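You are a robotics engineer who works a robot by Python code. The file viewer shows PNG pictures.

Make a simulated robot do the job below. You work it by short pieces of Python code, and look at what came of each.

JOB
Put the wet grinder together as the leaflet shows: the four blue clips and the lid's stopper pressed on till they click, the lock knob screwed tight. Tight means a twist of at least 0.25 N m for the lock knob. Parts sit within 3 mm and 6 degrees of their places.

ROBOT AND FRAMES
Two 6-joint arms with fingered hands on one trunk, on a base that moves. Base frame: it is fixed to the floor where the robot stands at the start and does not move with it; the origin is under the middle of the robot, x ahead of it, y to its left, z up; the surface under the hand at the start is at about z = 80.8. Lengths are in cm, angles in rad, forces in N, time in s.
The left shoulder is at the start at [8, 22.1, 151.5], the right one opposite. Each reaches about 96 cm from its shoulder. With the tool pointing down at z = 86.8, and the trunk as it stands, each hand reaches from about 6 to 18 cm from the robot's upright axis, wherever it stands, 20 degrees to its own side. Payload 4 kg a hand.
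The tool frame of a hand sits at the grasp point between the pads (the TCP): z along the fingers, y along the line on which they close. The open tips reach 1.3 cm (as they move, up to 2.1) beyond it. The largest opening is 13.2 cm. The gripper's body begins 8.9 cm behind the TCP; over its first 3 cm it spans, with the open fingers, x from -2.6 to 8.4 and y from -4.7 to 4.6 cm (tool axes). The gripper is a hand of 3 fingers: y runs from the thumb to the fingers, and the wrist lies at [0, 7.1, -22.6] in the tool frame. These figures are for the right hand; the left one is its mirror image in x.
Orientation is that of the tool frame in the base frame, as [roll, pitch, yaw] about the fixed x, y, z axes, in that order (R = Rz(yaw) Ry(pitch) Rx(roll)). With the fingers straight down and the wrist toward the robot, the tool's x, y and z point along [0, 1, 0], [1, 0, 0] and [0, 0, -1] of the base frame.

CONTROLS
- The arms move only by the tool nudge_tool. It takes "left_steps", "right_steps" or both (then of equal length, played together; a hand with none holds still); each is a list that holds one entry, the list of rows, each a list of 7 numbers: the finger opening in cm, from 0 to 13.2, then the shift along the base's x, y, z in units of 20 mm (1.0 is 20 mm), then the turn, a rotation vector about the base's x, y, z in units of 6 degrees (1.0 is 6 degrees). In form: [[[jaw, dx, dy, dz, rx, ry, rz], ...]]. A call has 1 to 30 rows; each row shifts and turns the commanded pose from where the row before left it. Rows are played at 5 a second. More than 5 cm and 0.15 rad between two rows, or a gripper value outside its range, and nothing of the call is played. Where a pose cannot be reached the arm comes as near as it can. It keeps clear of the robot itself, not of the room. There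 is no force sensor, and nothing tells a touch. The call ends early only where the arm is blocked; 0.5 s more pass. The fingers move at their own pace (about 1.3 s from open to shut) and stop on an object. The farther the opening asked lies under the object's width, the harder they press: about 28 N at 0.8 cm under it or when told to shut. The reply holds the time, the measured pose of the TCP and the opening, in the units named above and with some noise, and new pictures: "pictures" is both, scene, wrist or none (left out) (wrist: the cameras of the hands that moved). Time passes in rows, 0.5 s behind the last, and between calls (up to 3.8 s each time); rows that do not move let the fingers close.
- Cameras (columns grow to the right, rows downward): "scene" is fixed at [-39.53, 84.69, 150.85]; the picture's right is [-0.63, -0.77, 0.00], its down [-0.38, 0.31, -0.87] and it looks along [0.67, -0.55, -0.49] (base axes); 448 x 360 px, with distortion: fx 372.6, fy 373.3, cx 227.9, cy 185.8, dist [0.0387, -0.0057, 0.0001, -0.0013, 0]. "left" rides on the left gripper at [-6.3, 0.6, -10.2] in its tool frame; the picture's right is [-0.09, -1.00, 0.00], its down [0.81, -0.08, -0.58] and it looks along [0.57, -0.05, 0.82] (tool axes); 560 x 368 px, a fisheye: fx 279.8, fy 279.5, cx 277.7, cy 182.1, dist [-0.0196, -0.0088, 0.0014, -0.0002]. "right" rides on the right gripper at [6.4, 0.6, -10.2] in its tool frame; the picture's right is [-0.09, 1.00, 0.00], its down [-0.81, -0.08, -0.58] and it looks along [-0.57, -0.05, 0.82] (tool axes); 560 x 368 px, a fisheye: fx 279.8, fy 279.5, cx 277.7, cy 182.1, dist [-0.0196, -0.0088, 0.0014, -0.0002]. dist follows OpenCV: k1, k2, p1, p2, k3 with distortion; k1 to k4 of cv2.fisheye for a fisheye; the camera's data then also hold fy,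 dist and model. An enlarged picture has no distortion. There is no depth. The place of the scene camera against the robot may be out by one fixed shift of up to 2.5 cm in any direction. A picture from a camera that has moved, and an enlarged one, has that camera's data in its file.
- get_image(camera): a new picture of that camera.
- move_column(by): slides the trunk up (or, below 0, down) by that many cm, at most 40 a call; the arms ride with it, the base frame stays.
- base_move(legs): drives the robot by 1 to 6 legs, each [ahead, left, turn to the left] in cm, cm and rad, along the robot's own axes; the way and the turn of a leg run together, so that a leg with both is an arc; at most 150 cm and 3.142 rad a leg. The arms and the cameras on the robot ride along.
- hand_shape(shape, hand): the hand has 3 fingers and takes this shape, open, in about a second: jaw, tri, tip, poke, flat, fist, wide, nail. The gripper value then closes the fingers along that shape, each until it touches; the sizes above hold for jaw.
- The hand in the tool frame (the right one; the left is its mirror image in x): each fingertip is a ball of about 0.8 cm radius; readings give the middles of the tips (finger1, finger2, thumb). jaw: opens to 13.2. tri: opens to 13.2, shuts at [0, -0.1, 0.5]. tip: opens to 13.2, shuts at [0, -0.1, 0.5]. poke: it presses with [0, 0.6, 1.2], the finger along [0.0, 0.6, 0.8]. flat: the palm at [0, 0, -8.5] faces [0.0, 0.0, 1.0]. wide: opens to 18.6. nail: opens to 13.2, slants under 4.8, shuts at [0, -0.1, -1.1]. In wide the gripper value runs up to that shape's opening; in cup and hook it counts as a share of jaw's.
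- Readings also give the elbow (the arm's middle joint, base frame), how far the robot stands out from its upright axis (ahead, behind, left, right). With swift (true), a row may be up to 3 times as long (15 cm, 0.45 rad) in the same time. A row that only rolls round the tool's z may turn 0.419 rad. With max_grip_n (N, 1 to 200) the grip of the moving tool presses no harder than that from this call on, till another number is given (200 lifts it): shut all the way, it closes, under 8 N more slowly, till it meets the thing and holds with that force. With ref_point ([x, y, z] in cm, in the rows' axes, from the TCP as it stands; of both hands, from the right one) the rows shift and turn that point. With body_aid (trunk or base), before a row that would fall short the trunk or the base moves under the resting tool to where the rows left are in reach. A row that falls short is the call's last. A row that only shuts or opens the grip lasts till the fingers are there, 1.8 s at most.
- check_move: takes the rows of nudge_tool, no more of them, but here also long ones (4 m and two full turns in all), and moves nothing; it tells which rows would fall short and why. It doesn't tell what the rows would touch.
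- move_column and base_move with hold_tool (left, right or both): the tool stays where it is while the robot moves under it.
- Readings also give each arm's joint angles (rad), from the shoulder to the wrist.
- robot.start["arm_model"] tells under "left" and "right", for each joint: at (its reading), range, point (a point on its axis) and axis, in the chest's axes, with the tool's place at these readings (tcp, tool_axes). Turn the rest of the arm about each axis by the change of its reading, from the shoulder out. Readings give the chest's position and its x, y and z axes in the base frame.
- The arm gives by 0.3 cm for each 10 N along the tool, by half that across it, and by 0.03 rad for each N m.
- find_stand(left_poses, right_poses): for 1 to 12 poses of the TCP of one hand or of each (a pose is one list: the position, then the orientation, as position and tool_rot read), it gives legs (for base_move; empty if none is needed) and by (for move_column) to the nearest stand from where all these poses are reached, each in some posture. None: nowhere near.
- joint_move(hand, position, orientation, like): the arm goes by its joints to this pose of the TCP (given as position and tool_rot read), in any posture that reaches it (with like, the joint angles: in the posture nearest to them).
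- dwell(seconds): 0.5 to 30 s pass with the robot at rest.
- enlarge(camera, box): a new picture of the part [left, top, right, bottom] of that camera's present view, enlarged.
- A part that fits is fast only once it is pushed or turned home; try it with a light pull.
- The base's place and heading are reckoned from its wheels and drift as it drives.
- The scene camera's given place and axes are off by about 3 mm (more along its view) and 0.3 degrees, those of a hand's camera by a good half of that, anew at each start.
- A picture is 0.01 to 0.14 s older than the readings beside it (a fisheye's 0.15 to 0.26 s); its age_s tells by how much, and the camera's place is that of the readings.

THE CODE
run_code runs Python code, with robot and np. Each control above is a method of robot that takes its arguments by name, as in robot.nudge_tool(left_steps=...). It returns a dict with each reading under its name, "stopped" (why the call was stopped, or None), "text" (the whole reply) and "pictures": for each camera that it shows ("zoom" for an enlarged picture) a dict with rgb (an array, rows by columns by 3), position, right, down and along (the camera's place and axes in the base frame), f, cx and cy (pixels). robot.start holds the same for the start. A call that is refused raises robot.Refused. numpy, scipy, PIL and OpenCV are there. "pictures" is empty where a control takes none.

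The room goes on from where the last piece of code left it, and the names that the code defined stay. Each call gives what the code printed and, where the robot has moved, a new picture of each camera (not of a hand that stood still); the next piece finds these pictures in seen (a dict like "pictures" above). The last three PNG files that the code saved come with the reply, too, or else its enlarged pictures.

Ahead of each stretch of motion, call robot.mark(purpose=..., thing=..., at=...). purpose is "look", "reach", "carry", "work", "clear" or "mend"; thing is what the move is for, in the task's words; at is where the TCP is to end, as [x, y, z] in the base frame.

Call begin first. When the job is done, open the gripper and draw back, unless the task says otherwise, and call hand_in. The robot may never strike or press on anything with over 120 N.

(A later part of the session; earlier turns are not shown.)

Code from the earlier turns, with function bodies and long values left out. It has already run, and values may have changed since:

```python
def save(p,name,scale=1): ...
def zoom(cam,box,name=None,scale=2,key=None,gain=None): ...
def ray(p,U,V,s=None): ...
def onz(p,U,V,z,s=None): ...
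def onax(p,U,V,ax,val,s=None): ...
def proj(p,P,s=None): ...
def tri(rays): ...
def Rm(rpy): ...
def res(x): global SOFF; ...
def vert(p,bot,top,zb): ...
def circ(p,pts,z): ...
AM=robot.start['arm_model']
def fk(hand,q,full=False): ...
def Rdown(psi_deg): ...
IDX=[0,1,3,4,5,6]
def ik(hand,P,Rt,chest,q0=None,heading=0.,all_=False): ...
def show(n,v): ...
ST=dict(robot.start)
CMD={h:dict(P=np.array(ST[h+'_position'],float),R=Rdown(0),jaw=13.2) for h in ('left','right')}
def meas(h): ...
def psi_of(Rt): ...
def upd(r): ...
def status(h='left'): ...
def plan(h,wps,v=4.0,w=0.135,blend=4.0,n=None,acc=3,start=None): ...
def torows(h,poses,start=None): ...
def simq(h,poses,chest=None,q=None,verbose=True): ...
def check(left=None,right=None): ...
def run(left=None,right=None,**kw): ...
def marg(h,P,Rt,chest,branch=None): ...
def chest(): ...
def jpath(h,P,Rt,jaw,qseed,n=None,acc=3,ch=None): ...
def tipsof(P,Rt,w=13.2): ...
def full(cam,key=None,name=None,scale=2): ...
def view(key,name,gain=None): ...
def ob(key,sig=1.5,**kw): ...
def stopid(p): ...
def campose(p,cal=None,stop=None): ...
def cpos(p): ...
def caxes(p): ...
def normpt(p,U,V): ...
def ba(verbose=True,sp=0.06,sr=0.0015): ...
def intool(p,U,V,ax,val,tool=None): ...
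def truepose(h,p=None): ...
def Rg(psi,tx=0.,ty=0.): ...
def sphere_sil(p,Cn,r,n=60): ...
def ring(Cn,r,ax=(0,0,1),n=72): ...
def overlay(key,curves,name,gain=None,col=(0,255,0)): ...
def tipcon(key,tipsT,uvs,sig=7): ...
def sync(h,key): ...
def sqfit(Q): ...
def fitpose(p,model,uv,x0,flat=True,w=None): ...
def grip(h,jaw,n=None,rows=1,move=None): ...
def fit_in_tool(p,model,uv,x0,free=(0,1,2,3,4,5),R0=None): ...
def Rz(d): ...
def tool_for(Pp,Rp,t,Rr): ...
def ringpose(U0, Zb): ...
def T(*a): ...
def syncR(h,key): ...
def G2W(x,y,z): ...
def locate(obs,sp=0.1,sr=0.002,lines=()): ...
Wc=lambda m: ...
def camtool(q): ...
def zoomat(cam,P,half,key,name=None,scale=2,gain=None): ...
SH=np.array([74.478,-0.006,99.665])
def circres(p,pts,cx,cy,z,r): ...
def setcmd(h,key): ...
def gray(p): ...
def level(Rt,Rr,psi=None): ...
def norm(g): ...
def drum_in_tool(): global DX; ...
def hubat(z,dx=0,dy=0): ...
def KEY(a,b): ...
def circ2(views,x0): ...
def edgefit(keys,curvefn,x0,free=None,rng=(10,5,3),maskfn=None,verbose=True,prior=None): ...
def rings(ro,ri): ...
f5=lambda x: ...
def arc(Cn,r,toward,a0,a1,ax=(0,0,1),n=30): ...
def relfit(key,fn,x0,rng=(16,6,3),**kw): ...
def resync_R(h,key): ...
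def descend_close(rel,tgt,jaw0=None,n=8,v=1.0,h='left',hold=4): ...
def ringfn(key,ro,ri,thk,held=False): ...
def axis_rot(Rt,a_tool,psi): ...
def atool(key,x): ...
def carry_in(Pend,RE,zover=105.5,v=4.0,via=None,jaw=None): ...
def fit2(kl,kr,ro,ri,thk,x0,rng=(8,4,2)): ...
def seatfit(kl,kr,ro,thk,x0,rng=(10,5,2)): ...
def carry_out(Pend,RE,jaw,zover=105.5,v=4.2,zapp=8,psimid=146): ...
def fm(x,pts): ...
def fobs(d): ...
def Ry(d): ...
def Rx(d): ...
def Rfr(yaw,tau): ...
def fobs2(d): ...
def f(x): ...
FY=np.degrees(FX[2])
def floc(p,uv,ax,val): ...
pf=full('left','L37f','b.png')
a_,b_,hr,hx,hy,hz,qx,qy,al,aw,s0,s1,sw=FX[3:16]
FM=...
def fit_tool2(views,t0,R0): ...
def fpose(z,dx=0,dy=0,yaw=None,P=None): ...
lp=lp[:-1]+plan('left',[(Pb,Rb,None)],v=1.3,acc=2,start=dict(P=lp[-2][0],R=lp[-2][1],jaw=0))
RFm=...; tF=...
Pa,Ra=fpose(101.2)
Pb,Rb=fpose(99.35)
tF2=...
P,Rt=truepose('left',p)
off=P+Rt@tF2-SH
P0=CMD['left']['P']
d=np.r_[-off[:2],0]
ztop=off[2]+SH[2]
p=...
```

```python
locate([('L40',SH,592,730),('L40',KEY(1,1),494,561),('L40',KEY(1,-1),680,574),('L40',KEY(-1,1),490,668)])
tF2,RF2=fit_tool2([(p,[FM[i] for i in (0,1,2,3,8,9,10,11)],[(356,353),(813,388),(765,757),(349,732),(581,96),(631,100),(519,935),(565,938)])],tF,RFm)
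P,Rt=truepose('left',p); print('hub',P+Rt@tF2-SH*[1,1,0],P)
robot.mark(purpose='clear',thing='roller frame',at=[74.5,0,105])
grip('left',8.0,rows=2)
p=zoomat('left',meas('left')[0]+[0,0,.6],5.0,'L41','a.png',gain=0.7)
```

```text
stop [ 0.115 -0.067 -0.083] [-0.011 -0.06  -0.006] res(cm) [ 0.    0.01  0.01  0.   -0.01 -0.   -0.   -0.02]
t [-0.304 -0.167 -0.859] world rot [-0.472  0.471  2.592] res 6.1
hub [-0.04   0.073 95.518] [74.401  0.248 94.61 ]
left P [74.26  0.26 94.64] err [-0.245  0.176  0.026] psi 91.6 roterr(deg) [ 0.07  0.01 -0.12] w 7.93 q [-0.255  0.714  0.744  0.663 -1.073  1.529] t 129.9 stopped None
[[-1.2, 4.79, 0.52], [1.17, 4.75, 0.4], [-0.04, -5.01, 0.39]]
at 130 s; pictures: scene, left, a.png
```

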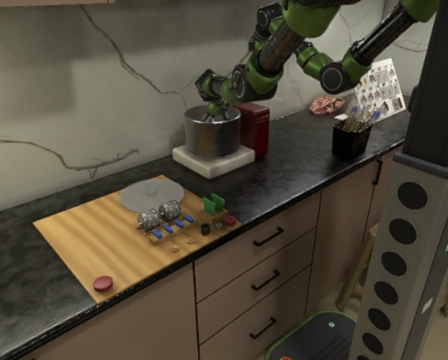

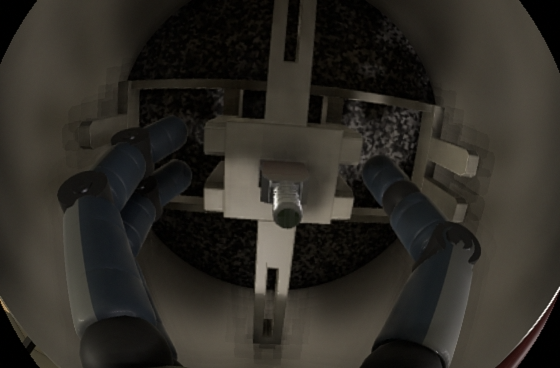

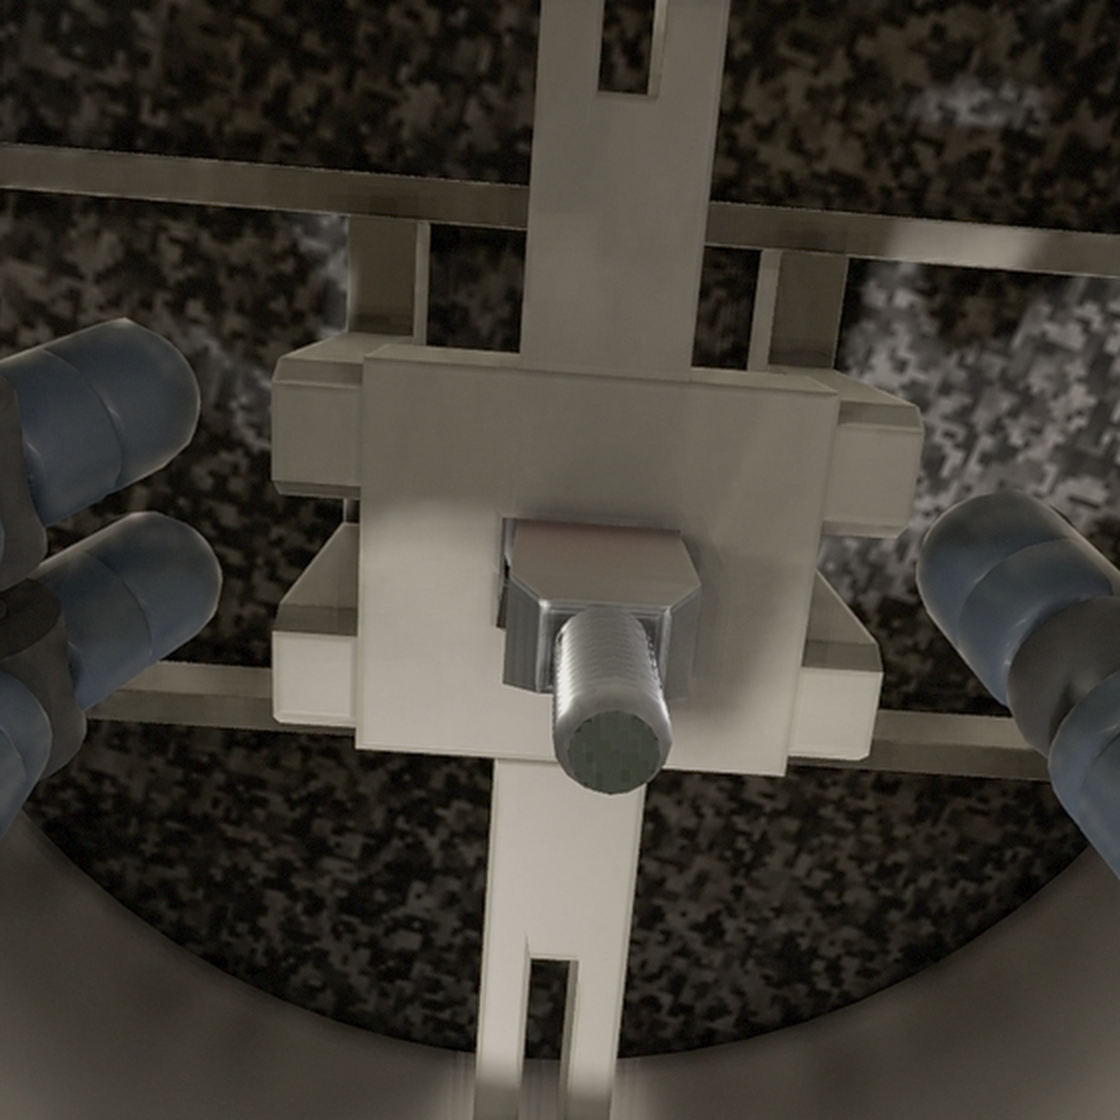

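```python
print('housing top',T(('r_base0',393,728),('R18f',604,272)),T(('r_base0',409,895),('R18f',556,153)))
def Rl(psi,lean=0,pitch=0,yaw=3.0,tx=-0.8):
    """lean>0: wrist toward +y; pitch>0: wrist toward -x (robot); psi relative to the yawed frame"""
    return Rz(yaw)@Rx(-lean)@Ry(-pitch)@Rg(psi,tx)
print(Rl(0,10,0)[:,2],Rl(0,0,10)[:,2])
def tst(nm,P,Rt,cz,seed):
    ch=chest()*[1,1,0]+[0,0,cz]; q,e=ik('left',P,Rt,ch,q0=np.array(seed)); print('  %-22s'%nm,q[IDX].round(2),round(e,2)); return q
sp=[.5,.5,0,1,0,-1.8,-.5]; sq_=[-.3,.8,0,1,-.3,-1.2,-2.6]
for cz in (144,147,150):
    print(cz)
    for ln,pt in ((0,8),(-12,8),(10,10)):
        tst('stone1 pick %d %d'%(ln,pt),[48.7,44.4,85.2],Rl(0,ln,pt),cz,sp); tst('stone2 pick %d %d'%(ln,pt),[49,36.8,85.2],Rl(0,ln,pt),cz,sp)
    tst('stone -y 0',G2W(0,-5.9,93.4),Rl(180,0),cz,sq_); tst('stone -y 12',G2W(0,-5.9,93.4),Rl(180,12),cz,sq_); tst('stone +y -10',G2W(0,5.9,93.4),Rl(180,-10),cz,sq_)
    for ln,y in ((25,45.6),(0,41.8),(-10,38),(-25,34.2)):
        tst('clip pick+2 %d'%ln,[41.5,y,86.5],Rl(0,ln,4),cz,sp)
    for ln,y in ((-25,9.1),(0,2.7),(10,-2.7),(25,-9.1)):
        tst('clip place %d'%ln,G2W(0,y,96.6),Rl(180,ln,-4),cz,sq_)
```

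```text
[ 69.324 -14.871 102.039] [0.009, 0.009]
[ 69.472 -20.666 102.197] [0.061, 0.061]
housing top [ 69.324 -14.871 102.039] [ 69.472 -20.666 102.197]
[ 0.023 -0.173 -0.985] [ 0.187  0.01  -0.982]
144
  stone1 pick 0 8        [ 0.49  0.27  1.35 -0.25 -2.01 -0.52] 2.83
  stone2 pick 0 8        [ 0.34  0.15  1.5  -0.17 -2.01 -0.35] 4.01
  stone1 pick -12 8      [ 0.39  0.23  1.41 -0.4  -2.01 -0.4 ] 1.84
  stone2 pick -12 8      [ 0.24  0.13  1.52 -0.32 -2.01 -0.24] 3.32
  stone1 pick 10 10      [ 0.57  0.31  1.28 -0.11 -2.01 -0.61] 3.17
  stone2 pick 10 10      [ 0.43  0.17  1.46 -0.03 -2.01 -0.44] 4.12
  stone -y 0             [-0.44  0.99  0.38 -0.43 -0.79 -2.44] 0.0
  stone -y 12            [-0.37  0.83  0.68 -0.15 -0.81 -2.58] 0.0
  stone +y -10           [-0.33  0.76  0.8  -0.44 -1.   -2.69] 0.0
  clip pick+2 25         [ 0.73  0.93  0.03 -0.11 -1.91 -0.86] 5.78
  clip pick+2 0          [ 0.51  0.01  1.69 -0.3  -2.01 -0.59] 5.45
  clip pick+2 -10        [ 0.34 -0.07  1.77 -0.36 -2.01 -0.38] 5.18
  clip pick+2 -25        [ 0.1  -0.12  1.77 -0.49 -2.01 -0.1 ] 5.31
  clip place -25         [-0.35  0.89  0.62 -0.65 -1.12 -2.7 ] 0.0
  clip place 0           [-0.31  0.81  0.84 -0.23 -1.07 -2.73] 0.0
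  clip place 10          [-0.33  0.83  0.78 -0.09 -0.99 -2.68] 0.0
  clip place 25          [-0.34  0.85  0.69  0.14 -0.82 -2.67] 0.0
147
  stone1 pick 0 8        [ 0.48  0.31  1.23 -0.24 -2.01 -0.49] 0.93
  stone2 pick 0 8        [ 0.34  0.2   1.37 -0.16 -2.01 -0.33] 2.25
  stone1 pick -12 8      [ 0.39  0.27  1.29 -0.38 -2.01 -0.36] 0.1
  stone2 pick -12 8      [ 0.23  0.18  1.39 -0.31 -2.01 -0.2 ] 1.65
  stone1 pick 10 10      [ 0.56  0.35  1.16 -0.11 -2.01 -0.59] 1.13
  stone2 pick 10 10      [ 0.43  0.22  1.33 -0.03 -2.01 -0.43] 2.29
  stone -y 0             [-0.44  1.02  0.21 -0.5  -0.65 -2.34] 0.72
  stone -y 12            [-0.37  0.88  0.49 -0.18 -0.67 -2.54] 0.0
  stone +y -10           [-0.33  0.79  0.66 -0.47 -0.9  -2.63] 0.0
  clip pick+2 25         [ 0.74  0.68  0.47 -0.11 -2.01 -0.88] 4.6
  clip pick+2 0          [ 0.5   0.06  1.57 -0.29 -2.01 -0.56] 3.9
  clip pick+2 -10        [ 0.33 -0.03  1.65 -0.35 -2.01 -0.35] 3.75
  clip pick+2 -25        [ 0.09 -0.07  1.65 -0.46 -2.01 -0.05] 3.96
  clip place -25         [-0.35  0.95  0.4  -0.7  -1.   -2.59] 0.0
  clip place 0           [-0.31  0.82  0.72 -0.24 -0.98 -2.71] 0.0
  clip place 10          [-0.33  0.85  0.66 -0.1  -0.88 -2.67] 0.0
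  clip place 25          [-0.34  0.89  0.52  0.16 -0.69 -2.7 ] 0.0
150
  stone1 pick 0 8        [ 0.48  0.34  1.12 -0.23 -1.96 -0.46] 0.0
  stone2 pick 0 8        [ 0.33  0.25  1.24 -0.16 -2.01 -0.31] 0.31
  stone1 pick -12 8      [ 0.39  0.29  1.18 -0.37 -1.92 -0.32] 0.0
  stone2 pick -12 8      [ 0.23  0.22  1.27 -0.3  -2.   -0.17] 0.0
  stone1 pick 10 10      [ 0.56  0.38  1.05 -0.11 -1.96 -0.57] 0.0
  stone2 pick 10 10      [ 0.42  0.27  1.21 -0.04 -2.01 -0.42] 0.28
  stone -y 0             [-0.43  0.98  0.21 -0.54 -0.58 -2.29] 1.75
  stone -y 12            [-0.37  0.97  0.21 -0.25 -0.48 -2.46] 0.55
  stone +y -10           [-0.33  0.87  0.42 -0.54 -0.76 -2.53] 0.0
  clip pick+2 25         [ 0.74  0.5   0.77 -0.1  -2.01 -0.87] 2.52
  clip pick+2 0          [ 0.5   0.11  1.43 -0.28 -2.01 -0.52] 2.23
  clip pick+2 -10        [ 0.32  0.02  1.53 -0.34 -2.01 -0.31] 2.21
  clip pick+2 -25        [ 0.09 -0.02  1.52 -0.44 -2.01 -0.  ] 2.49
  clip place -25         [-0.35  1.    0.21 -0.77 -0.87 -2.47] 0.67
  clip place 0           [-0.31  0.86  0.56 -0.27 -0.86 -2.67] 0.0
  clip place 10          [-0.33  0.91  0.46 -0.12 -0.74 -2.65] 0.0
  clip place 25          [-0.34  1.    0.21  0.22 -0.48 -2.76] 0.34
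at 130 s; pictures: none, as the robot has not moved
```

```python
def tr(P,Rt,by,cz,seed,bx=0):
    ch=np.array([0.4+bx,0.1+by,cz]); q,e=ik('right',P,Rt,ch,q0=np.array(seed)); return q,e
spR=[-1.0,1,0,.8,-.5,-1.3,-2.0]; sqR=[-.3,.8,0,1,-.3,-1.2,-2.7]
def row(nm,P,Rt,seed,opts):
    s=''
    for by,cz in opts:
        q,e=tr(P,Rt,by,cz,seed); s+=' | %s el%.2f j5%5.2f j6%5.2f'%('ok ' if e<0.05 else '%3.1f'%e,q[3],q[5],q[6])
    print('%-18s'%nm,s)
opts=[(0,125),(4,125),(8,125),(8,132),(12,130)]; print(opts)
for ln,pt in ((0,0),(12,0),(12,10),(-10,0)):
    row('st1 pick %d %d'%(ln,pt),[48.7,44.4,85.2],Rl(180,ln,pt),spR,opts); row('st2 pick %d %d'%(ln,pt),[49,36.8,85.2],Rl(180,ln,pt),spR,opts)
for ln,y in ((12,-5.9),(0,5.9),(-10,5.9)): row('st place %d %g'%(ln,y),G2W(0,y,93.4),Rl(180,ln),sqR,opts)
for ln,y in ((-25,45.6),(0,41.8),(-10,41.8),(0,38),(10,38),(25,34.2)): row('clip pick %d %g'%(ln,y),[41.5,y,84.5],Rl(180,ln),spR,opts)
for ln,y in ((-25,9.1),(0,2.7),(-10,2.7),(0,-2.7),(10,-2.7),(25,-9.1)): row('clip pl %d %g'%(ln,y),G2W(0,y,96.6),Rl(180,ln),sqR,opts)
```

```text
[(0, 125), (4, 125), (8, 125), (8, 132), (12, 130)]
st1 pick 0 0        | 3.0 el0.21 j5-1.04 j6-1.87 | 0.7 el0.21 j5-1.10 j6-1.93 | ok  el0.73 j5-1.33 j6-2.12 | ok  el0.41 j5-1.11 j6-1.96 | ok  el0.90 j5-1.32 j6-2.15
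st2 pick 0 0        | ok  el0.67 j5-1.30 j6-2.10 | ok  el0.98 j5-1.41 j6-2.21 | ok  el1.19 j5-1.48 j6-2.29 | ok  el1.05 j5-1.33 j6-2.20 | ok  el1.28 j5-1.42 j6-2.30
st1 pick 12 0       | 5.7 el0.21 j5-1.12 j6-1.93 | 3.3 el0.21 j5-1.18 j6-1.97 | 1.0 el0.21 j5-1.24 j6-2.02 | 2.4 el0.21 j5-1.12 j6-1.93 | ok  el0.42 j5-1.28 j6-2.07
st2 pick 12 0       | 1.4 el0.21 j5-1.23 j6-2.02 | ok  el0.59 j5-1.41 j6-2.18 | ok  el0.93 j5-1.52 j6-2.31 | ok  el0.74 j5-1.36 j6-2.18 | ok  el1.06 j5-1.48 j6-2.32
st1 pick 12 10      | 4.6 el0.21 j5-1.10 j6-1.85 | 2.2 el0.21 j5-1.16 j6-1.89 | ok  el0.34 j5-1.26 j6-1.98 | 1.4 el0.21 j5-1.11 j6-1.83 | ok  el0.69 j5-1.31 j6-2.08
st2 pick 12 10      | 0.2 el0.21 j5-1.21 j6-1.93 | ok  el0.80 j5-1.40 j6-2.18 | ok  el1.07 j5-1.46 j6-2.29 | ok  el0.89 j5-1.33 j6-2.15 | ok  el1.17 j5-1.42 j6-2.29
st1 pick -10 0      | 0.9 el0.21 j5-0.96 j6-1.83 | ok  el0.70 j5-1.19 j6-2.02 | ok  el0.99 j5-1.30 j6-2.12 | ok  el0.82 j5-1.13 j6-2.02 | ok  el1.11 j5-1.26 j6-2.14
st2 pick -10 0      | ok  el0.96 j5-1.29 j6-2.11 | ok  el1.18 j5-1.36 j6-2.19 | ok  el1.35 j5-1.42 j6-2.25 | ok  el1.22 j5-1.26 j6-2.18 | ok  el1.42 j5-1.35 j6-2.27
st place 12 -5.9    | ok  el1.17 j5-1.41 j6-2.99 | 1.0 el1.22 j5-1.42 j6-3.00 | 2.1 el1.25 j5-1.42 j6-3.00 | 1.2 el1.19 j5-1.28 j6-3.00 | 2.6 el1.23 j5-1.32 j6-3.00
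st place 0 5.9      | ok  el1.02 j5-1.33 j6-2.78 | ok  el1.12 j5-1.37 j6-2.84 | ok  el1.20 j5-1.40 j6-2.90 | ok  el1.12 j5-1.25 j6-2.87 | ok  el1.22 j5-1.32 j6-2.95
st place -10 5.9    | ok  el1.10 j5-1.31 j6-2.76 | ok  el1.19 j5-1.35 j6-2.82 | ok  el1.25 j5-1.38 j6-2.87 | ok  el1.17 j5-1.23 j6-2.87 | ok  el1.25 j5-1.30 j6-2.93
clip pick -25 45.6  | ok  el0.96 j5-1.12 j6-1.84 | ok  el1.19 j5-1.20 j6-1.92 | ok  el1.37 j5-1.26 j6-1.98 | ok  el1.23 j5-1.10 j6-1.90 | ok  el1.43 j5-1.19 j6-1.99
clip pick 0 41.8    | ok  el0.48 j5-1.29 j6-1.93 | ok  el0.90 j5-1.45 j6-2.07 | ok  el1.14 j5-1.53 j6-2.16 | ok  el0.99 j5-1.38 j6-2.05 | ok  el1.25 j5-1.48 j6-2.16
clip pick -10 41.8  | ok  el0.88 j5-1.31 j6-1.96 | ok  el1.13 j5-1.40 j6-2.05 | ok  el1.32 j5-1.46 j6-2.12 | ok  el1.19 j5-1.31 j6-2.03 | ok  el1.41 j5-1.40 j6-2.12
clip pick 0 38      | ok  el0.88 j5-1.44 j6-2.06 | ok  el1.13 j5-1.52 j6-2.15 | ok  el1.33 j5-1.58 j6-2.22 | ok  el1.20 j5-1.43 j6-2.13 | ok  el1.41 j5-1.52 j6-2.22
clip pick 10 38     | ok  el0.45 j5-1.40 j6-2.01 | ok  el0.89 j5-1.55 j6-2.17 | ok  el1.14 j5-1.63 j6-2.26 | ok  el0.98 j5-1.49 j6-2.14 | ok  el1.24 j5-1.58 j6-2.26
clip pick 25 34.2   | 1.0 el0.21 j5-1.45 j6-2.05 | ok  el0.69 j5-1.64 j6-2.24 | ok  el1.00 j5-1.72 j6-2.37 | ok  el0.81 j5-1.58 j6-2.22 | ok  el1.12 j5-1.68 j6-2.36
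clip pl -25 9.1     | ok  el1.16 j5-1.28 j6-2.68 | ok  el1.23 j5-1.32 j6-2.73 | ok  el1.29 j5-1.36 j6-2.78 | ok  el1.22 j5-1.21 j6-2.81 | ok  el1.28 j5-1.29 j6-2.85
clip pl 0 2.7       | ok  el1.12 j5-1.42 j6-2.84 | ok  el1.20 j5-1.45 j6-2.90 | ok  el1.27 j5-1.47 j6-2.96 | ok  el1.21 j5-1.33 j6-2.94 | ok  el1.29 j5-1.39 j6-3.00
clip pl -10 2.7     | ok  el1.19 j5-1.40 j6-2.81 | ok  el1.26 j5-1.43 j6-2.86 | ok  el1.31 j5-1.46 j6-2.91 | ok  el1.25 j5-1.31 j6-2.92 | ok  el1.31 j5-1.38 j6-2.98
clip pl 0 -2.7      | ok  el1.21 j5-1.45 j6-2.92 | ok  el1.28 j5-1.47 j6-2.98 | 0.6 el1.32 j5-1.49 j6-3.00 | 0.3 el1.27 j5-1.35 j6-3.00 | 1.6 el1.32 j5-1.40 j6-3.00
clip pl 10 -2.7     | ok  el1.15 j5-1.45 j6-2.95 | 0.3 el1.22 j5-1.47 j6-3.00 | 1.5 el1.27 j5-1.49 j6-3.00 | 0.7 el1.22 j5-1.35 j6-3.00 | 2.1 el1.27 j5-1.40 j6-3.00
clip pl 25 -9.1     | 1.7 el1.08 j5-1.44 j6-3.00 | 2.9 el1.12 j5-1.44 j6-3.00 | 4.0 el1.15 j5-1.43 j6-3.00 | 2.6 el1.13 j5-1.31 j6-3.00 | 4.1 el1.15 j5-1.33 j6-3.00
at 130 s; pictures: none, as the robot has not moved
```

```python
opts=[(0,116),(0,119),(0,122),(-3,119),(-6,125)]; print(opts)
for ln,pt in ((-15,0),(-15,5)): row('st1 pick %d %d'%(ln,pt),[48.7,44.4,85.2],Rl(180,ln,pt),spR,opts)
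for ln,pt in ((8,0),(8,5)): row('st2 pick %d %d'%(ln,pt),[49,36.8,85.2],Rl(180,ln,pt),spR,opts)
for ln,pt,y in ((8,0,-5.9),(8,5,-5.9),(-15,0,5.9)):
    row('st place %d %d'%(ln,pt),G2W(0,y,93.4),Rl(180,ln,pt),sqR,opts); row('  over',G2W(0,y,107),Rl(180,ln,pt),sqR,opts)
for ln,y in ((20,34.2),): row('clip pick %d %g'%(ln,y),[41.5,y,84.5],Rl(180,ln),spR,opts)
for ln,y,ps in ((0,-2.7,180),(20,-9.1,180),(20,-9.1,175)): row('clip pl %d %g %d'%(ln,y,ps),G2W(0,y,96.6),Rl(ps,ln),sqR,opts); row('  over',G2W(0,y,101),Rl(ps,ln),sqR,opts)
```

```text
[(0, 116), (0, 119), (0, 122), (-3, 119), (-6, 125)]
st1 pick -15 0      | ok  el0.68 j5-1.24 j6-2.02 | ok  el0.62 j5-1.17 j6-1.98 | ok  el0.53 j5-1.10 j6-1.94 | 0.8 el0.21 j5-0.97 j6-1.83 | 3.6 el0.21 j5-0.82 j6-1.70
st1 pick -15 5      | ok  el0.76 j5-1.24 j6-1.99 | ok  el0.71 j5-1.18 j6-1.95 | ok  el0.64 j5-1.12 j6-1.90 | 0.3 el0.21 j5-0.98 j6-1.76 | 3.1 el0.21 j5-0.83 j6-1.62
st2 pick 8 0        | ok  el0.52 j5-1.45 j6-2.19 | ok  el0.44 j5-1.38 j6-2.14 | ok  el0.21 j5-1.25 j6-2.04 | 1.4 el0.21 j5-1.25 j6-2.03 | 3.9 el0.21 j5-1.11 j6-1.93
st2 pick 8 5        | ok  el0.67 j5-1.46 j6-2.20 | ok  el0.61 j5-1.41 j6-2.16 | ok  el0.52 j5-1.34 j6-2.10 | 0.8 el0.21 j5-1.24 j6-1.99 | 3.4 el0.21 j5-1.11 j6-1.88
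st place 8 0        | 0.4 el1.22 j5-1.56 j6-3.00 | 0.2 el1.22 j5-1.52 j6-3.00 | ok  el1.21 j5-1.46 j6-3.00 | ok  el1.17 j5-1.50 j6-2.97 | ok  el1.06 j5-1.37 j6-2.88
  over              | 1.4 el1.12 j5-1.72 j6-3.00 | 1.2 el1.16 j5-1.70 j6-3.00 | 1.0 el1.19 j5-1.67 j6-3.00 | 0.4 el1.11 j5-1.67 j6-3.00 | ok  el1.10 j5-1.58 j6-2.96
st place 8 5        | 0.6 el1.33 j5-1.52 j6-3.00 | 0.3 el1.33 j5-1.47 j6-3.00 | ok  el1.31 j5-1.42 j6-3.00 | ok  el1.27 j5-1.46 j6-2.97 | ok  el1.17 j5-1.33 j6-2.89
  over              | 1.7 el1.24 j5-1.69 j6-3.00 | 1.5 el1.27 j5-1.66 j6-3.00 | 1.2 el1.30 j5-1.63 j6-3.00 | 0.6 el1.23 j5-1.64 j6-3.00 | ok  el1.21 j5-1.55 j6-2.97
st place -15 0      | ok  el1.18 j5-1.45 j6-2.75 | ok  el1.18 j5-1.40 j6-2.75 | ok  el1.16 j5-1.35 j6-2.75 | ok  el1.11 j5-1.37 j6-2.71 | ok  el0.98 j5-1.22 j6-2.66
  over              | ok  el1.10 j5-1.62 j6-2.75 | ok  el1.14 j5-1.60 j6-2.75 | ok  el1.16 j5-1.56 j6-2.75 | ok  el1.07 j5-1.56 j6-2.71 | ok  el1.03 j5-1.44 j6-2.68
clip pick 20 34.2   | ok  el0.71 j5-1.70 j6-2.28 | ok  el0.65 j5-1.65 j6-2.23 | ok  el0.56 j5-1.58 j6-2.17 | 0.7 el0.21 j5-1.47 j6-2.06 | 3.3 el0.21 j5-1.34 j6-1.96
clip pl 0 -2.7 180  | ok  el1.22 j5-1.60 j6-2.94 | ok  el1.23 j5-1.55 j6-2.94 | ok  el1.23 j5-1.50 j6-2.93 | ok  el1.17 j5-1.53 j6-2.90 | ok  el1.09 j5-1.40 j6-2.83
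  over              | ok  el1.20 j5-1.65 j6-2.95 | ok  el1.22 j5-1.62 j6-2.95 | ok  el1.23 j5-1.57 j6-2.94 | ok  el1.16 j5-1.59 j6-2.91 | ok  el1.10 j5-1.48 j6-2.85
clip pl 20 -9.1 180  | 2.9 el1.11 j5-1.59 j6-3.00 | 2.5 el1.13 j5-1.55 j6-3.00 | 2.0 el1.14 j5-1.50 j6-3.00 | 1.5 el1.09 j5-1.54 j6-3.00 | ok  el1.05 j5-1.43 j6-2.98
  over              | 3.4 el1.06 j5-1.64 j6-3.00 | 3.1 el1.10 j5-1.60 j6-3.00 | 2.7 el1.12 j5-1.57 j6-3.00 | 2.1 el1.06 j5-1.59 j6-3.00 | 0.3 el1.06 j5-1.50 j6-3.00
clip pl 20 -9.1 175  | 1.4 el1.15 j5-1.59 j6-3.00 | 0.9 el1.17 j5-1.55 j6-3.00 | 0.4 el1.18 j5-1.51 j6-3.00 | ok  el1.13 j5-1.54 j6-3.00 | ok  el1.03 j5-1.44 j6-2.89
  over              | 2.0 el1.11 j5-1.64 j6-3.00 | 1.6 el1.14 j5-1.61 j6-3.00 | 1.1 el1.16 j5-1.57 j6-3.00 | 0.6 el1.11 j5-1.60 j6-3.00 | ok  el1.05 j5-1.50 j6-2.94
at 130 s; pictures: none, as the robot has not moved
```

```python
import inspect
full('scene','s_now','s.png'); full('left','l_now','l.png'); full('right','r_now','r.png')
status('left'); status('right'); print(chest(), ST.keys())
```

```text
left P [74.26  0.26 94.64] err [-0.245  0.176  0.026] psi 91.6 roterr(deg) [ 0.07  0.01 -0.12] w 7.93 q [-0.255  0.714  0.744  0.663 -1.073  1.529] t 129.9 stopped None
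right P [ 69.53 -19.7  114.  ] err [ 0.03 -0.2   0.  ] psi 165.0 roterr(deg) [ 0.09 -0.12 -0.02] w 13.19 q [-0.079  0.585  1.578 -0.216 -1.492 -2.857] t 129.9 stopped None
[  0.52  -0.11 149.9 ] dict_keys(['stopped', 'text', 'clock', 'left_position', 'left_tool_rot', 'left_gripper_width', 'left_shape', 'left_fingertips', 'left_joint angles', 'left_elbow', 'right_position', 'right_tool_rot', 'right_gripper_width', 'right_shape', 'right_fingertips', 'right_joint angles', 'right_elbow', 'trunk travel left (down, up)', 'robot x, y, heading', 'stands out', 'chest position', 'chest axes', 'pictures', 'arm_model', "left joints allow a turn about the tool's z of"])
at 130 s; pictures: s.png, l.png, r.png
```

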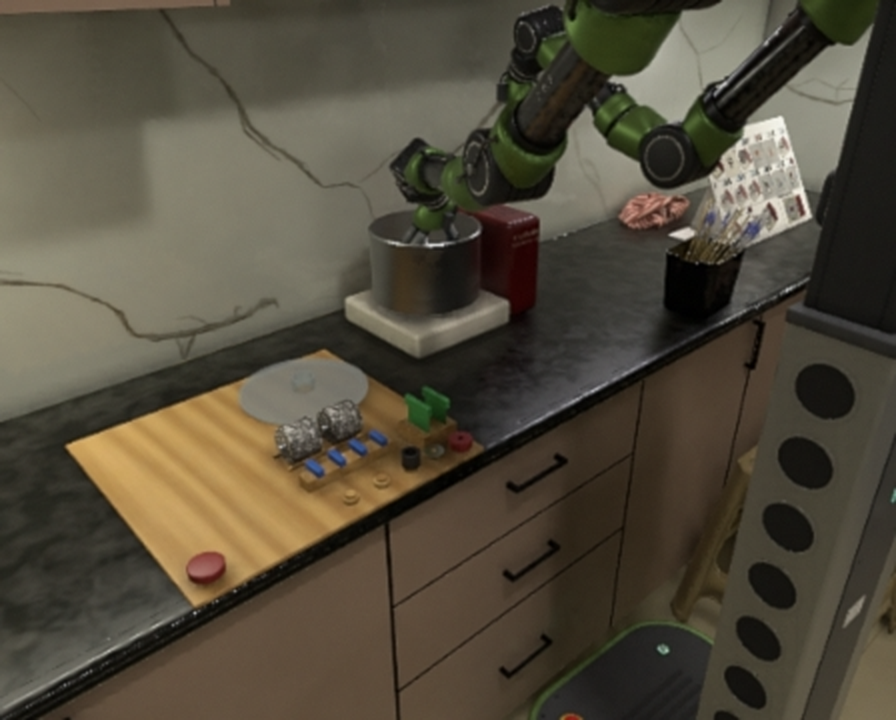

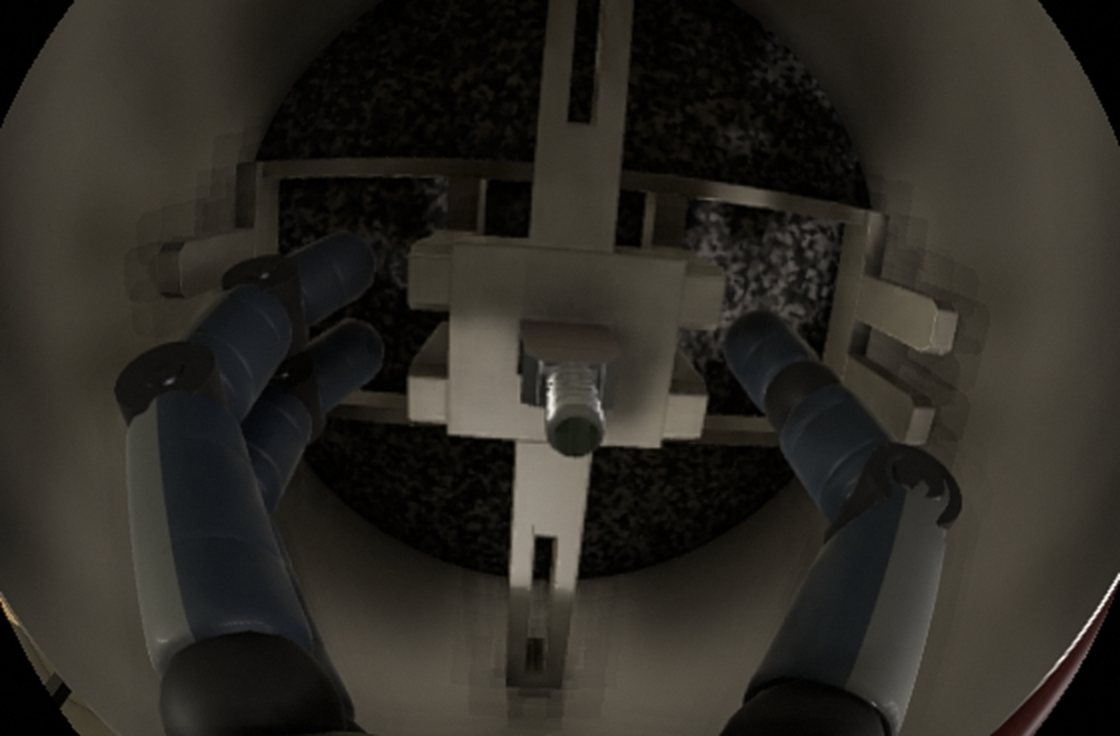

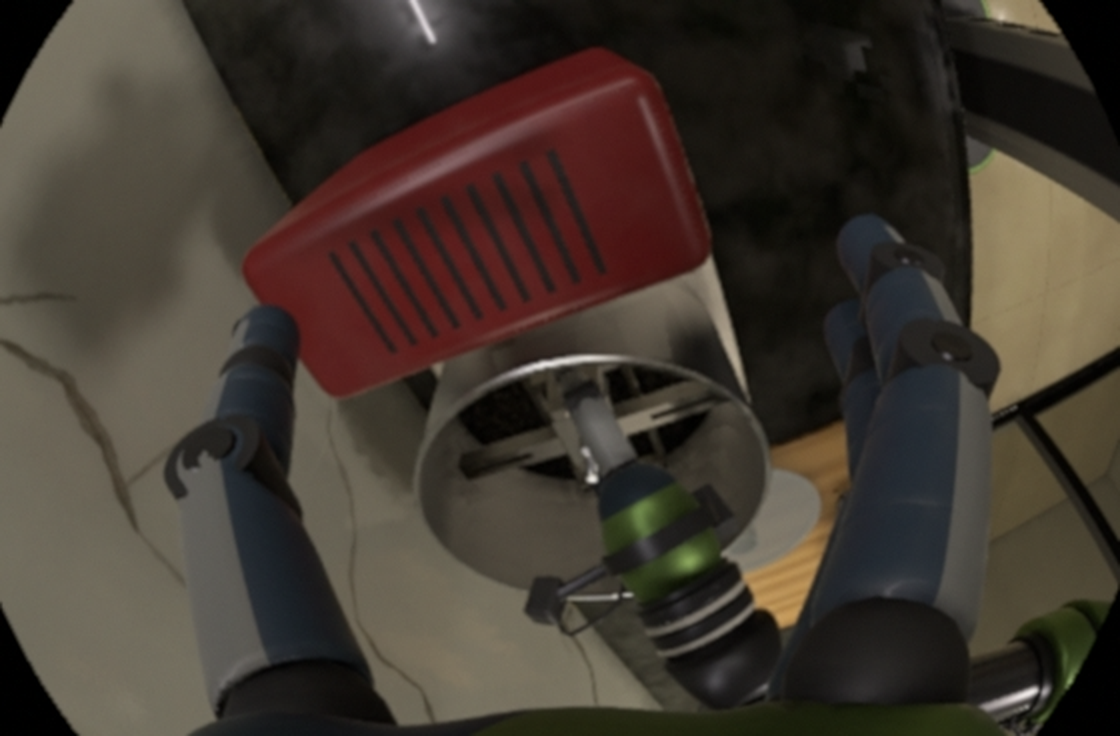

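```python
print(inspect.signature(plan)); print(np.array(AM['right']['range'])[IDX]); print(np.array(AM['left']['range'])[IDX])
print(ST['trunk travel left (down, up)'],ST['stands out'],ST['left_elbow'],ST['right_elbow'])
def info(h,P,Rt,ch,seed):
    q,e=ik(h,P,Rt,ch,q0=np.array(seed)); p,r,pts=fk(h,q,True); pts=pts+ch
    return q,e,pts
qr=np.array(ST['right_joint angles'])
S1=np.array([48.68,44.39,84.35]); S2=np.array([49.05,36.76,84.35])
for cz in (119,121,123,126):
    ch=np.array([0.5,-0.1,cz]); print('chest',cz)
    for nm,P,Rt in [('s1 -15',S1+[0,0,1],Rl(180,-15,0)),('s1 -10',S1+[0,0,1],Rl(180,-10,0)),('s1 -5 p5',S1+[0,0,1],Rl(180,-5,5)),('s1 over',S1+[0,0,10],Rl(180,-10,0)),('pl+ -10',G2W(0,5.92,93.5),Rl(180,-10,0)),('over+',G2W(0,5.92,107),Rl(180,-10,0)),('s2 +8',S2+[0,0,1],Rl(180,8,5)),('pl- +8',G2W(0,-5.92,93.5),Rl(180,8,5)),('over-',G2W(0,-5.92,107),Rl(180,8,5))]:
        q,e,pts=info('right',P,Rt,ch,qr); print('  %-9s e %.2f'%(nm,e),q[IDX].round(2),'elbow',pts[3].round(0),'wrist',pts[5].round(0))
```

```text
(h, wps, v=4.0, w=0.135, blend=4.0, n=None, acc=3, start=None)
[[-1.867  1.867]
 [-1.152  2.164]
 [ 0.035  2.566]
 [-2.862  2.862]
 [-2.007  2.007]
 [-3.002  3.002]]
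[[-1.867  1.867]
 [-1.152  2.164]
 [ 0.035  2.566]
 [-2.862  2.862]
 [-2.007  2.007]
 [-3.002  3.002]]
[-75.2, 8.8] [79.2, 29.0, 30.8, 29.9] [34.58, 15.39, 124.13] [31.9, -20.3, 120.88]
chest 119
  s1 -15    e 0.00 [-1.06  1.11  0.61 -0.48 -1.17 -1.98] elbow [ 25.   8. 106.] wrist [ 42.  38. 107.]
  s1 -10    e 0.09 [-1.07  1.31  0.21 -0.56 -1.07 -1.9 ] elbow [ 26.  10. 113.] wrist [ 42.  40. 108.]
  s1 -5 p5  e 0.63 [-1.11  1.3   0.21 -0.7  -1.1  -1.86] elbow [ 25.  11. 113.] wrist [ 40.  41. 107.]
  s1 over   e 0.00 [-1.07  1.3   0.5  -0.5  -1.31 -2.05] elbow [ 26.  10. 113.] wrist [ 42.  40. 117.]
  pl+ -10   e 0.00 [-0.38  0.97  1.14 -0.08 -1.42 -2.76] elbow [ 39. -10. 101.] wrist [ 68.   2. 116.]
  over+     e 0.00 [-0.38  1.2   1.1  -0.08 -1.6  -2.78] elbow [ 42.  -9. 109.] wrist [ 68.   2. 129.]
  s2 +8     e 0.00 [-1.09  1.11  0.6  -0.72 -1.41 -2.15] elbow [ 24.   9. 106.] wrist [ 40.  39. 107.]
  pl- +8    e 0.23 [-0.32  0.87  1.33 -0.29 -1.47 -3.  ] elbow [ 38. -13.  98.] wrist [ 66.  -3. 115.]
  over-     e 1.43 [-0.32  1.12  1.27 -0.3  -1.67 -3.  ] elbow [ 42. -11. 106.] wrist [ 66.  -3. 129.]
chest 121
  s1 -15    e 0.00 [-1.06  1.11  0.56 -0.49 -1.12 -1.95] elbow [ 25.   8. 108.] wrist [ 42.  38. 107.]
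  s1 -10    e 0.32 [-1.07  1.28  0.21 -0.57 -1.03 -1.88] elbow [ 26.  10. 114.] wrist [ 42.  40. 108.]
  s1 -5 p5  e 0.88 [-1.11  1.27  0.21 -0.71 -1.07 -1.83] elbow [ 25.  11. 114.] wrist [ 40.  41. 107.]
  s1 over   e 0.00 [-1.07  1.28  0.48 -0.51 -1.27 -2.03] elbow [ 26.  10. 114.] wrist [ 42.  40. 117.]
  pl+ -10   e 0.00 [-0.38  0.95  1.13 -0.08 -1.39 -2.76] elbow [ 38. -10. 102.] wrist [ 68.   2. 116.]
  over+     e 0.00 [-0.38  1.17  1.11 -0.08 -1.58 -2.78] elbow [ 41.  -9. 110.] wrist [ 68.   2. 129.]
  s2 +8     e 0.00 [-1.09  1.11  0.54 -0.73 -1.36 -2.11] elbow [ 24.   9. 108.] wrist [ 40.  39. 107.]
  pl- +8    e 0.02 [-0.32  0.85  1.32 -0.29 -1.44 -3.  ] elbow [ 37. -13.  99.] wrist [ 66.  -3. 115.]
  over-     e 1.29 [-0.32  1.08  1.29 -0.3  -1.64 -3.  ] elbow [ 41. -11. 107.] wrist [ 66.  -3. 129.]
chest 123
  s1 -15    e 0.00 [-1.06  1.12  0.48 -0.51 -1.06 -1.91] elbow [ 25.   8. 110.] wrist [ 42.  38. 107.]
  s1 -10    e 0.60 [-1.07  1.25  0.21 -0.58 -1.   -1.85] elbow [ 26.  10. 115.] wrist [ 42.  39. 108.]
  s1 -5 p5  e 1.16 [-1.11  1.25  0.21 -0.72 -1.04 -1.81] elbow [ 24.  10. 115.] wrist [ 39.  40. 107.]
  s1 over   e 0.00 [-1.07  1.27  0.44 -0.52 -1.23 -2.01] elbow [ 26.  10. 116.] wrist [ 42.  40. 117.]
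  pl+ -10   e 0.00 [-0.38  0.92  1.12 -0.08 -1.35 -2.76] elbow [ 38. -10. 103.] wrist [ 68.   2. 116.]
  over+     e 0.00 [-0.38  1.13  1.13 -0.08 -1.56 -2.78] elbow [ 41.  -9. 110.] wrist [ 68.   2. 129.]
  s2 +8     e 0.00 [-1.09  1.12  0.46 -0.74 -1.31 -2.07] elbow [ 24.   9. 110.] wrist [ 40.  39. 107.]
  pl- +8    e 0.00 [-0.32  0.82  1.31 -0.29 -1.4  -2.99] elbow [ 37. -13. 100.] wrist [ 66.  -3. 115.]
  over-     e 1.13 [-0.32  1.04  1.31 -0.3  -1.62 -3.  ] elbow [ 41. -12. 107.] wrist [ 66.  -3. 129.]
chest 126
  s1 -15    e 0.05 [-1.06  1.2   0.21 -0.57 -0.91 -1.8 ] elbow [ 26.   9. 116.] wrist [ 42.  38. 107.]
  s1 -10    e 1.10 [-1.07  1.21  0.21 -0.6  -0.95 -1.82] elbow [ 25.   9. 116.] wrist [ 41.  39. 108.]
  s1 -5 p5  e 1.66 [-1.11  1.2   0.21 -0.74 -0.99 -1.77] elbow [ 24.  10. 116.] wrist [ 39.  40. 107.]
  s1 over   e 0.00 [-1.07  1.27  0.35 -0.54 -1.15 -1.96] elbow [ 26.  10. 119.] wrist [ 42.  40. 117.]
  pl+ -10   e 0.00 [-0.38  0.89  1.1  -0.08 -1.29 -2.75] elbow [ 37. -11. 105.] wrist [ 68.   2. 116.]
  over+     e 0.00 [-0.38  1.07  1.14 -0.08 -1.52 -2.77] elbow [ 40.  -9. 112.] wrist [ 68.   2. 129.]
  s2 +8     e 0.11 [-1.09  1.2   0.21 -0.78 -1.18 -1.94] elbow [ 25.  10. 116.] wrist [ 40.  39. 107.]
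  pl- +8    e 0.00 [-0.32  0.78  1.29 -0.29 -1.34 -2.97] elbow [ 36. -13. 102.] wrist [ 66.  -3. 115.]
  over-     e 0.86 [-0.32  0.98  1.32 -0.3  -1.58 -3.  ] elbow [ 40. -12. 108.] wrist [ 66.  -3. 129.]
at 130 s; pictures: none, as the robot has not moved
```

```python
for cz in (120,122,124):
    ch=np.array([0.5,-0.1,cz]); print('chest',cz)
    for lean in (3,5):
      for pit in (-5,0,5):
        s=''
        for nm,P in [('pick',S2+[0,0,1]),('pl',G2W(0,-5.92,93.5)),('ent',G2W(0,-5.92,97.5)),('over',G2W(0,-3,107))]:
            q,e,pts=info('right',P,Rl(180,lean,pit),ch,qr); s+=' | %s e%.2f el%.2f j6 %.3f'%(nm,e,q[3],q[6])
        print(lean,pit,s)
print('left option')
ql=np.array(ST['left_joint angles'])
for cz in (140,144,147,150):
    ch=np.array([0.5,-0.1,cz]); s=''
    for nm,P,Rt in [('pick2 p10',S2+[0,0,1],Rl(0,0,10)),('pick2 p15',S2+[0,0,1],Rl(0,0,15)),('up2 p15',S2+[0,0,8],Rl(0,0,15)),('pl-',G2W(0,-5.92,93.5),Rl(180,0,0)),('pl- l5',G2W(0,-5.92,93.5),Rl(180,5,0)),('pl+',G2W(0,5.92,93.5),Rl(180,-5,0))]:
        o=ik('left',P,Rt,ch); o=[q for q in o if q[5]<0]; s+=' | %s %s'%(nm,[q[[3,5,6]].round(2).tolist() for q in o])
    print(cz,s)
```

```text
chest 120
3 -5  | pick e0.00 el0.52 j6 -2.160 | pl e0.00 el1.14 j6 -2.979 | ent e0.00 el1.15 j6 -2.990 | over e0.00 el1.05 j6 -2.972
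3 0  | pick e0.00 el0.67 j6 -2.163 | pl e0.00 el1.25 j6 -2.982 | ent e0.00 el1.26 j6 -2.994 | over e0.00 el1.17 j6 -2.981
3 5  | pick e0.00 el0.77 j6 -2.157 | pl e0.00 el1.35 j6 -2.983 | ent e0.00 el1.36 j6 -2.997 | over e0.00 el1.29 j6 -2.989
5 -5  | pick e0.00 el0.36 j6 -2.126 | pl e0.00 el1.13 j6 -2.986 | ent e0.00 el1.13 j6 -2.999 | over e0.00 el1.03 j6 -2.985
5 0  | pick e0.00 el0.58 j6 -2.151 | pl e0.00 el1.24 j6 -2.991 | ent e0.07 el1.25 j6 -3.002 | over e0.00 el1.16 j6 -2.996
5 5  | pick e0.00 el0.70 j6 -2.152 | pl e0.00 el1.34 j6 -2.993 | ent e0.16 el1.35 j6 -3.002 | over e0.07 el1.27 j6 -3.002
chest 122
3 -5  | pick e0.00 el0.45 j6 -2.126 | pl e0.00 el1.13 j6 -2.973 | ent e0.00 el1.14 j6 -2.985 | over e0.00 el1.07 j6 -2.969
3 0  | pick e0.00 el0.62 j6 -2.133 | pl e0.00 el1.24 j6 -2.975 | ent e0.00 el1.26 j6 -2.988 | over e0.00 el1.19 j6 -2.977
3 5  | pick e0.00 el0.73 j6 -2.125 | pl e0.00 el1.34 j6 -2.975 | ent e0.00 el1.36 j6 -2.990 | over e0.00 el1.30 j6 -2.983
5 -5  | pick e0.10 el0.21 j6 -2.068 | pl e0.00 el1.12 j6 -2.979 | ent e0.00 el1.13 j6 -2.993 | over e0.00 el1.05 j6 -2.980
5 0  | pick e0.00 el0.52 j6 -2.116 | pl e0.00 el1.23 j6 -2.983 | ent e0.00 el1.25 j6 -2.998 | over e0.00 el1.18 j6 -2.990
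5 5  | pick e0.00 el0.66 j6 -2.117 | pl e0.00 el1.33 j6 -2.984 | ent e0.00 el1.35 j6 -3.002 | over e0.00 el1.29 j6 -2.999
chest 124
3 -5  | pick e0.00 el0.32 j6 -2.076 | pl e0.00 el1.12 j6 -2.967 | ent e0.00 el1.14 j6 -2.979 | over e0.00 el1.08 j6 -2.964
3 0  | pick e0.00 el0.56 j6 -2.098 | pl e0.00 el1.23 j6 -2.968 | ent e0.00 el1.25 j6 -2.982 | over e0.00 el1.20 j6 -2.971
3 5  | pick e0.00 el0.68 j6 -2.090 | pl e0.00 el1.33 j6 -2.967 | ent e0.00 el1.35 j6 -2.983 | over e0.00 el1.31 j6 -2.977
5 -5  | pick e0.37 el0.21 j6 -2.049 | pl e0.00 el1.11 j6 -2.972 | ent e0.00 el1.13 j6 -2.986 | over e0.00 el1.07 j6 -2.975
5 0  | pick e0.00 el0.43 j6 -2.071 | pl e0.00 el1.22 j6 -2.974 | ent e0.00 el1.24 j6 -2.991 | over e0.00 el1.19 j6 -2.984
5 5  | pick e0.00 el0.59 j6 -2.078 | pl e0.00 el1.32 j6 -2.975 | ent e0.00 el1.34 j6 -2.993 | over e0.00 el1.30 j6 -2.992
left option
140  | pick2 p10 [] | pick2 p15 [] | up2 p15 [] | pl- [[0.65, -0.97, -2.54]] | pl- l5 [[0.74, -0.97, -2.57]] | pl+ [[0.99, -1.11, -2.77]]
144  | pick2 p10 [] | pick2 p15 [] | up2 p15 [] | pl- [[0.38, -0.79, -2.44]] | pl- l5 [[0.55, -0.82, -2.51]] | pl+ [[0.87, -0.99, -2.73]]
147  | pick2 p10 [] | pick2 p15 [] | up2 p15 [] | pl- [] | pl- l5 [] | pl+ [[0.75, -0.9, -2.68]]
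150  | pick2 p10 [[1.28, -2.0, -0.31]] | pick2 p15 [[1.36, -1.94, -0.32]] | up2 p15 [] | pl- [] | pl- l5 [] | pl+ [[0.57, -0.78, -2.62]]
at 130 s; pictures: none, as the robot has not moved
```

```python
ch=chest()
for psi in (172,173,174):
    q,e=ik('right',CMD['right']['P'],Rz(psi-165)@CMD['right']['R'],ch,q0=qr); print(psi,q[IDX],e)
    check(right=[(CMD['right']['P'],Rz((psi-165)*k/2)@CMD['right']['R'],13.2) for k in (1,2)])
print(ST["left joints allow a turn about the tool's z of"])
o=ik('left',[40.5,25,97],Rl(90,0,18),[0.5,-0.1,140]); print([q[IDX].round(2) for q in o])
for qq in ([1.35,0.85,1.0,0.6,-1.4,1.5],[1.35,0.8,1.3,0.6,-1.5,1.5],[1.3,0.95,1.2,0.6,-1.6,1.5]):
    q=np.zeros(7); q[IDX]=qq; p,r,pts=fk('left',q,True); print(p+ch,'z axis',r[:,2].round(2),'psi',psi_of(r),'elbow',pts[3]+ch,'wrist',pts[5]+ch)
```

```text
172 [-0.073  0.586  1.565 -0.138 -1.469 -2.965] 1.1925503682551057e-09
every row is in reach
right fingertips at the last pose, as now bent (base frame): [[62.0, -19.7, 113.5], [62.3, -17.3, 113.5], [76.9, -20.5, 113.6]]
173 [-0.071  0.586  1.566 -0.126 -1.468 -2.981] 2.5546589823588476e-10
every row is in reach
right fingertips at the last pose, as now bent (base frame): [[62.0, -19.8, 113.5], [62.3, -17.4, 113.5], [76.9, -20.4, 113.6]]
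174 [-0.069  0.585  1.567 -0.113 -1.466 -2.998] 6.121139856081278e-09
every row is in reach
right fingertips at the last pose, as now bent (base frame): [[62.0, -19.9, 113.5], [62.3, -17.5, 113.5], [77.0, -20.3, 113.6]]
[0.349, -1.047]
[array([ 0.37, -0.2 ,  2.36,  0.82, -1.97,  1.55]), array([ 0.37, -0.2 ,  2.36, -2.32,  1.97, -1.59])]
[ 29.068  93.936 113.412] z axis [-0.01  0.45 -0.89] psi 172.03099380213402 elbow [ 14.797  51.614 128.184] wrist [ 22.21   84.702 134.068]
[ 29.098  93.34  122.025] z axis [ 0.03  0.6  -0.8 ] psi 169.88059179438025 elbow [ 14.554  50.512 126.675] wrist [ 21.395  81.156 140.765]
[ 33.114  93.688 127.701] z axis [ 0.06  0.57 -0.82] psi 164.07574856107448 elbow [ 16.817  53.192 131.366] wrist [ 24.98   82.738 147.012]
at 130 s; pictures: scene
```

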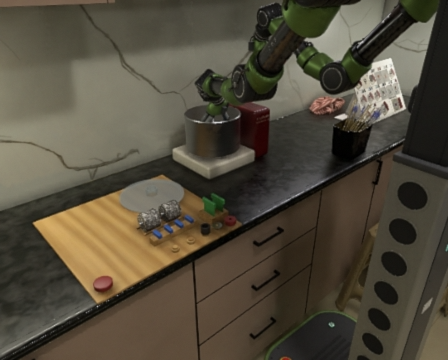

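```python
q=qr.copy()
for cz in (150,140,130,125,122):
    q,e,pts=info('right',CMD['right']['P'],CMD['right']['R'],np.array([0.5,-0.1,cz]),q); print(cz,e,q[IDX].round(2),pts[3].round(0))
qp=np.zeros(7); qp[IDX]=[1.5,0.2,1.9,0.75,-1.65,1.55]
p,r,pts=fk('left',qp,True); print(p+ch,r[:,2],psi_of(r),pts[3]+ch,pts[5]+ch)
c=CMD['left']; top=c['P']+[-1.5,0,12.5]
qt,e=ik('left',top,c['R'],ch,q0=np.array(ST['left_joint angles'])); print(qt[IDX],e)
wps=[(c['P']+[0,0,5],None,None),(top,None,None)]
for t in (0.25,0.5,0.75,1.0):
    p,r=fk('left',qt+(qp-qt)*t); wps.append((p+ch,r,None)); print((p+ch).round(1))
lp=plan('left',wps,v=4.5,w=0.14,blend=5); simq('left',lp)
A=np.array([x[0] for x in lp]); print(A.round(1)[:12])
```

```text
150 1.1431772085277835e-10 [-0.09  0.59  1.55 -0.22 -1.48 -2.85] [ 32. -20. 121.]
140 3.431359504637381e-14 [-0.09  0.74  1.62 -0.23 -1.69 -2.9 ] [ 36. -20. 115.]
130 4.8859351788409945e-14 [-0.09  0.93  1.61 -0.23 -1.86 -2.94] [ 40. -20. 111.]
125 1.5882195623189346e-10 [-0.09  1.03  1.57 -0.24 -1.93 -2.95] [ 42. -19. 109.]
122 6.747368913349291e-13 [-0.09  1.1   1.54 -0.24 -1.96 -2.96] [ 43. -19. 108.]
[ 20.041  73.462 108.278] [ 0.087  0.46  -0.884] 171.0792741655308 [  8.917  32.856 114.024] [ 11.097  64.185 128.1  ]
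[-0.254  0.662  1.19   0.585 -1.398  1.778] 4.056130125496102e-14
[ 73.   28.2 106.8]
[ 61.6  52.2 106.9]
[ 42.3  67.9 107.4]
[ 20.   73.5 108.3]
left rows 28 max ik err 0.00 at 26 
 min [-0.251  0.2    0.759  0.587 -1.65   1.546] 
 max [ 1.5    0.723  1.9    0.75  -1.1    1.782] 
 end [ 1.5   0.2   1.9   0.75 -1.65  1.55]
[[ 74.5   0.1  96.1]
 [ 74.4   0.1  99. ]
 [ 73.7   0.1 103.4]
 [ 73.1   1.4 106.4]
 [ 73.    5.2 107.1]
 [ 73.    9.6 107. ]
 [ 73.   14.  107. ]
 [ 73.   18.4 106.9]
 [ 73.   22.9 106.9]
 [ 72.6  27.2 106.9]
 [ 71.4  31.4 106.8]
 [ 69.6  35.4 106.9]]
at 130 s; pictures: none, as the robot has not moved
```

```python
qp[IDX]=[1.65,0.2,1.9,0.7,-1.65,1.55]
Pp,Rp=fk('left',qp); Pp=Pp+ch
top=c['P']+[-1.0,0.5,13]
wps=[(c['P']+[0,0,6],None,None),(top,None,None)]
for t,P in ((0.3,[62,27,107.5]),(0.62,[43,52,107.5]),(1.0,Pp)):
    p,r=fk('left',qt+(qp-qt)*t); wps.append((np.array(P,float),r,None))
lp=plan('left',wps,v=4.5,w=0.14,blend=5); simq('left',lp); A=np.array([x[0] for x in lp]); print(A.round(1)[:7],Pp)
check(left=lp)
```

```text
left rows 28 max ik err 0.00 at 17 
 min [-0.249  0.006  0.757  0.541 -1.685  1.545] 
 max [ 1.65   0.723  2.146  0.7   -1.099  1.917] 
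 end [ 1.65  0.2   1.9   0.7  -1.65  1.55]
[[ 74.5   0.1  96.1]
 [ 74.5   0.1  98.9]
 [ 74.1   0.3 103.2]
 [ 73.3   1.3 106.7]
 [ 71.8   4.5 107.6]
 [ 70.1   8.4 107.6]
 [ 68.4  12.4 107.6]] [ 11.05   74.763 107.921]
every row is in reach
left fingertips at the last pose, as now bent (base frame): [[6.1, 76.0, 108.2], [6.1, 73.9, 107.1], [15.9, 75.1, 107.4]]
at 130 s; pictures: scene
```

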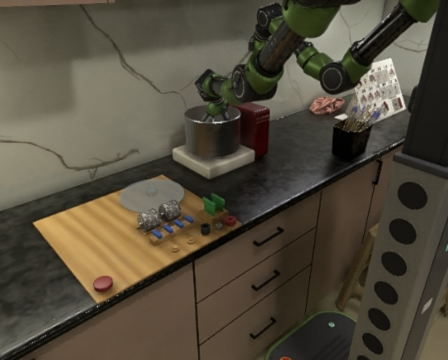

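```python
robot.mark(purpose='clear',thing='roller frame',at=Pp.tolist())
r=run(left=lp)
full('left','l_park','l.png'); full('scene','s_park','s.png')
zoomat('right',SH*[1,1,0]+[0,0,95],13,'r_fr','r.png')
```

```text
left P [ 11.02  74.52 107.83] err [-0.03  -0.243 -0.091] psi -178.7 roterr(deg) [-0.01  0.13  0.19] w 7.93 q [ 1.655  0.183  1.927  0.703 -1.655  1.555] t 136.7 stopped None
at 137 s; pictures: scene, left, l.png, s.png, r.png
```

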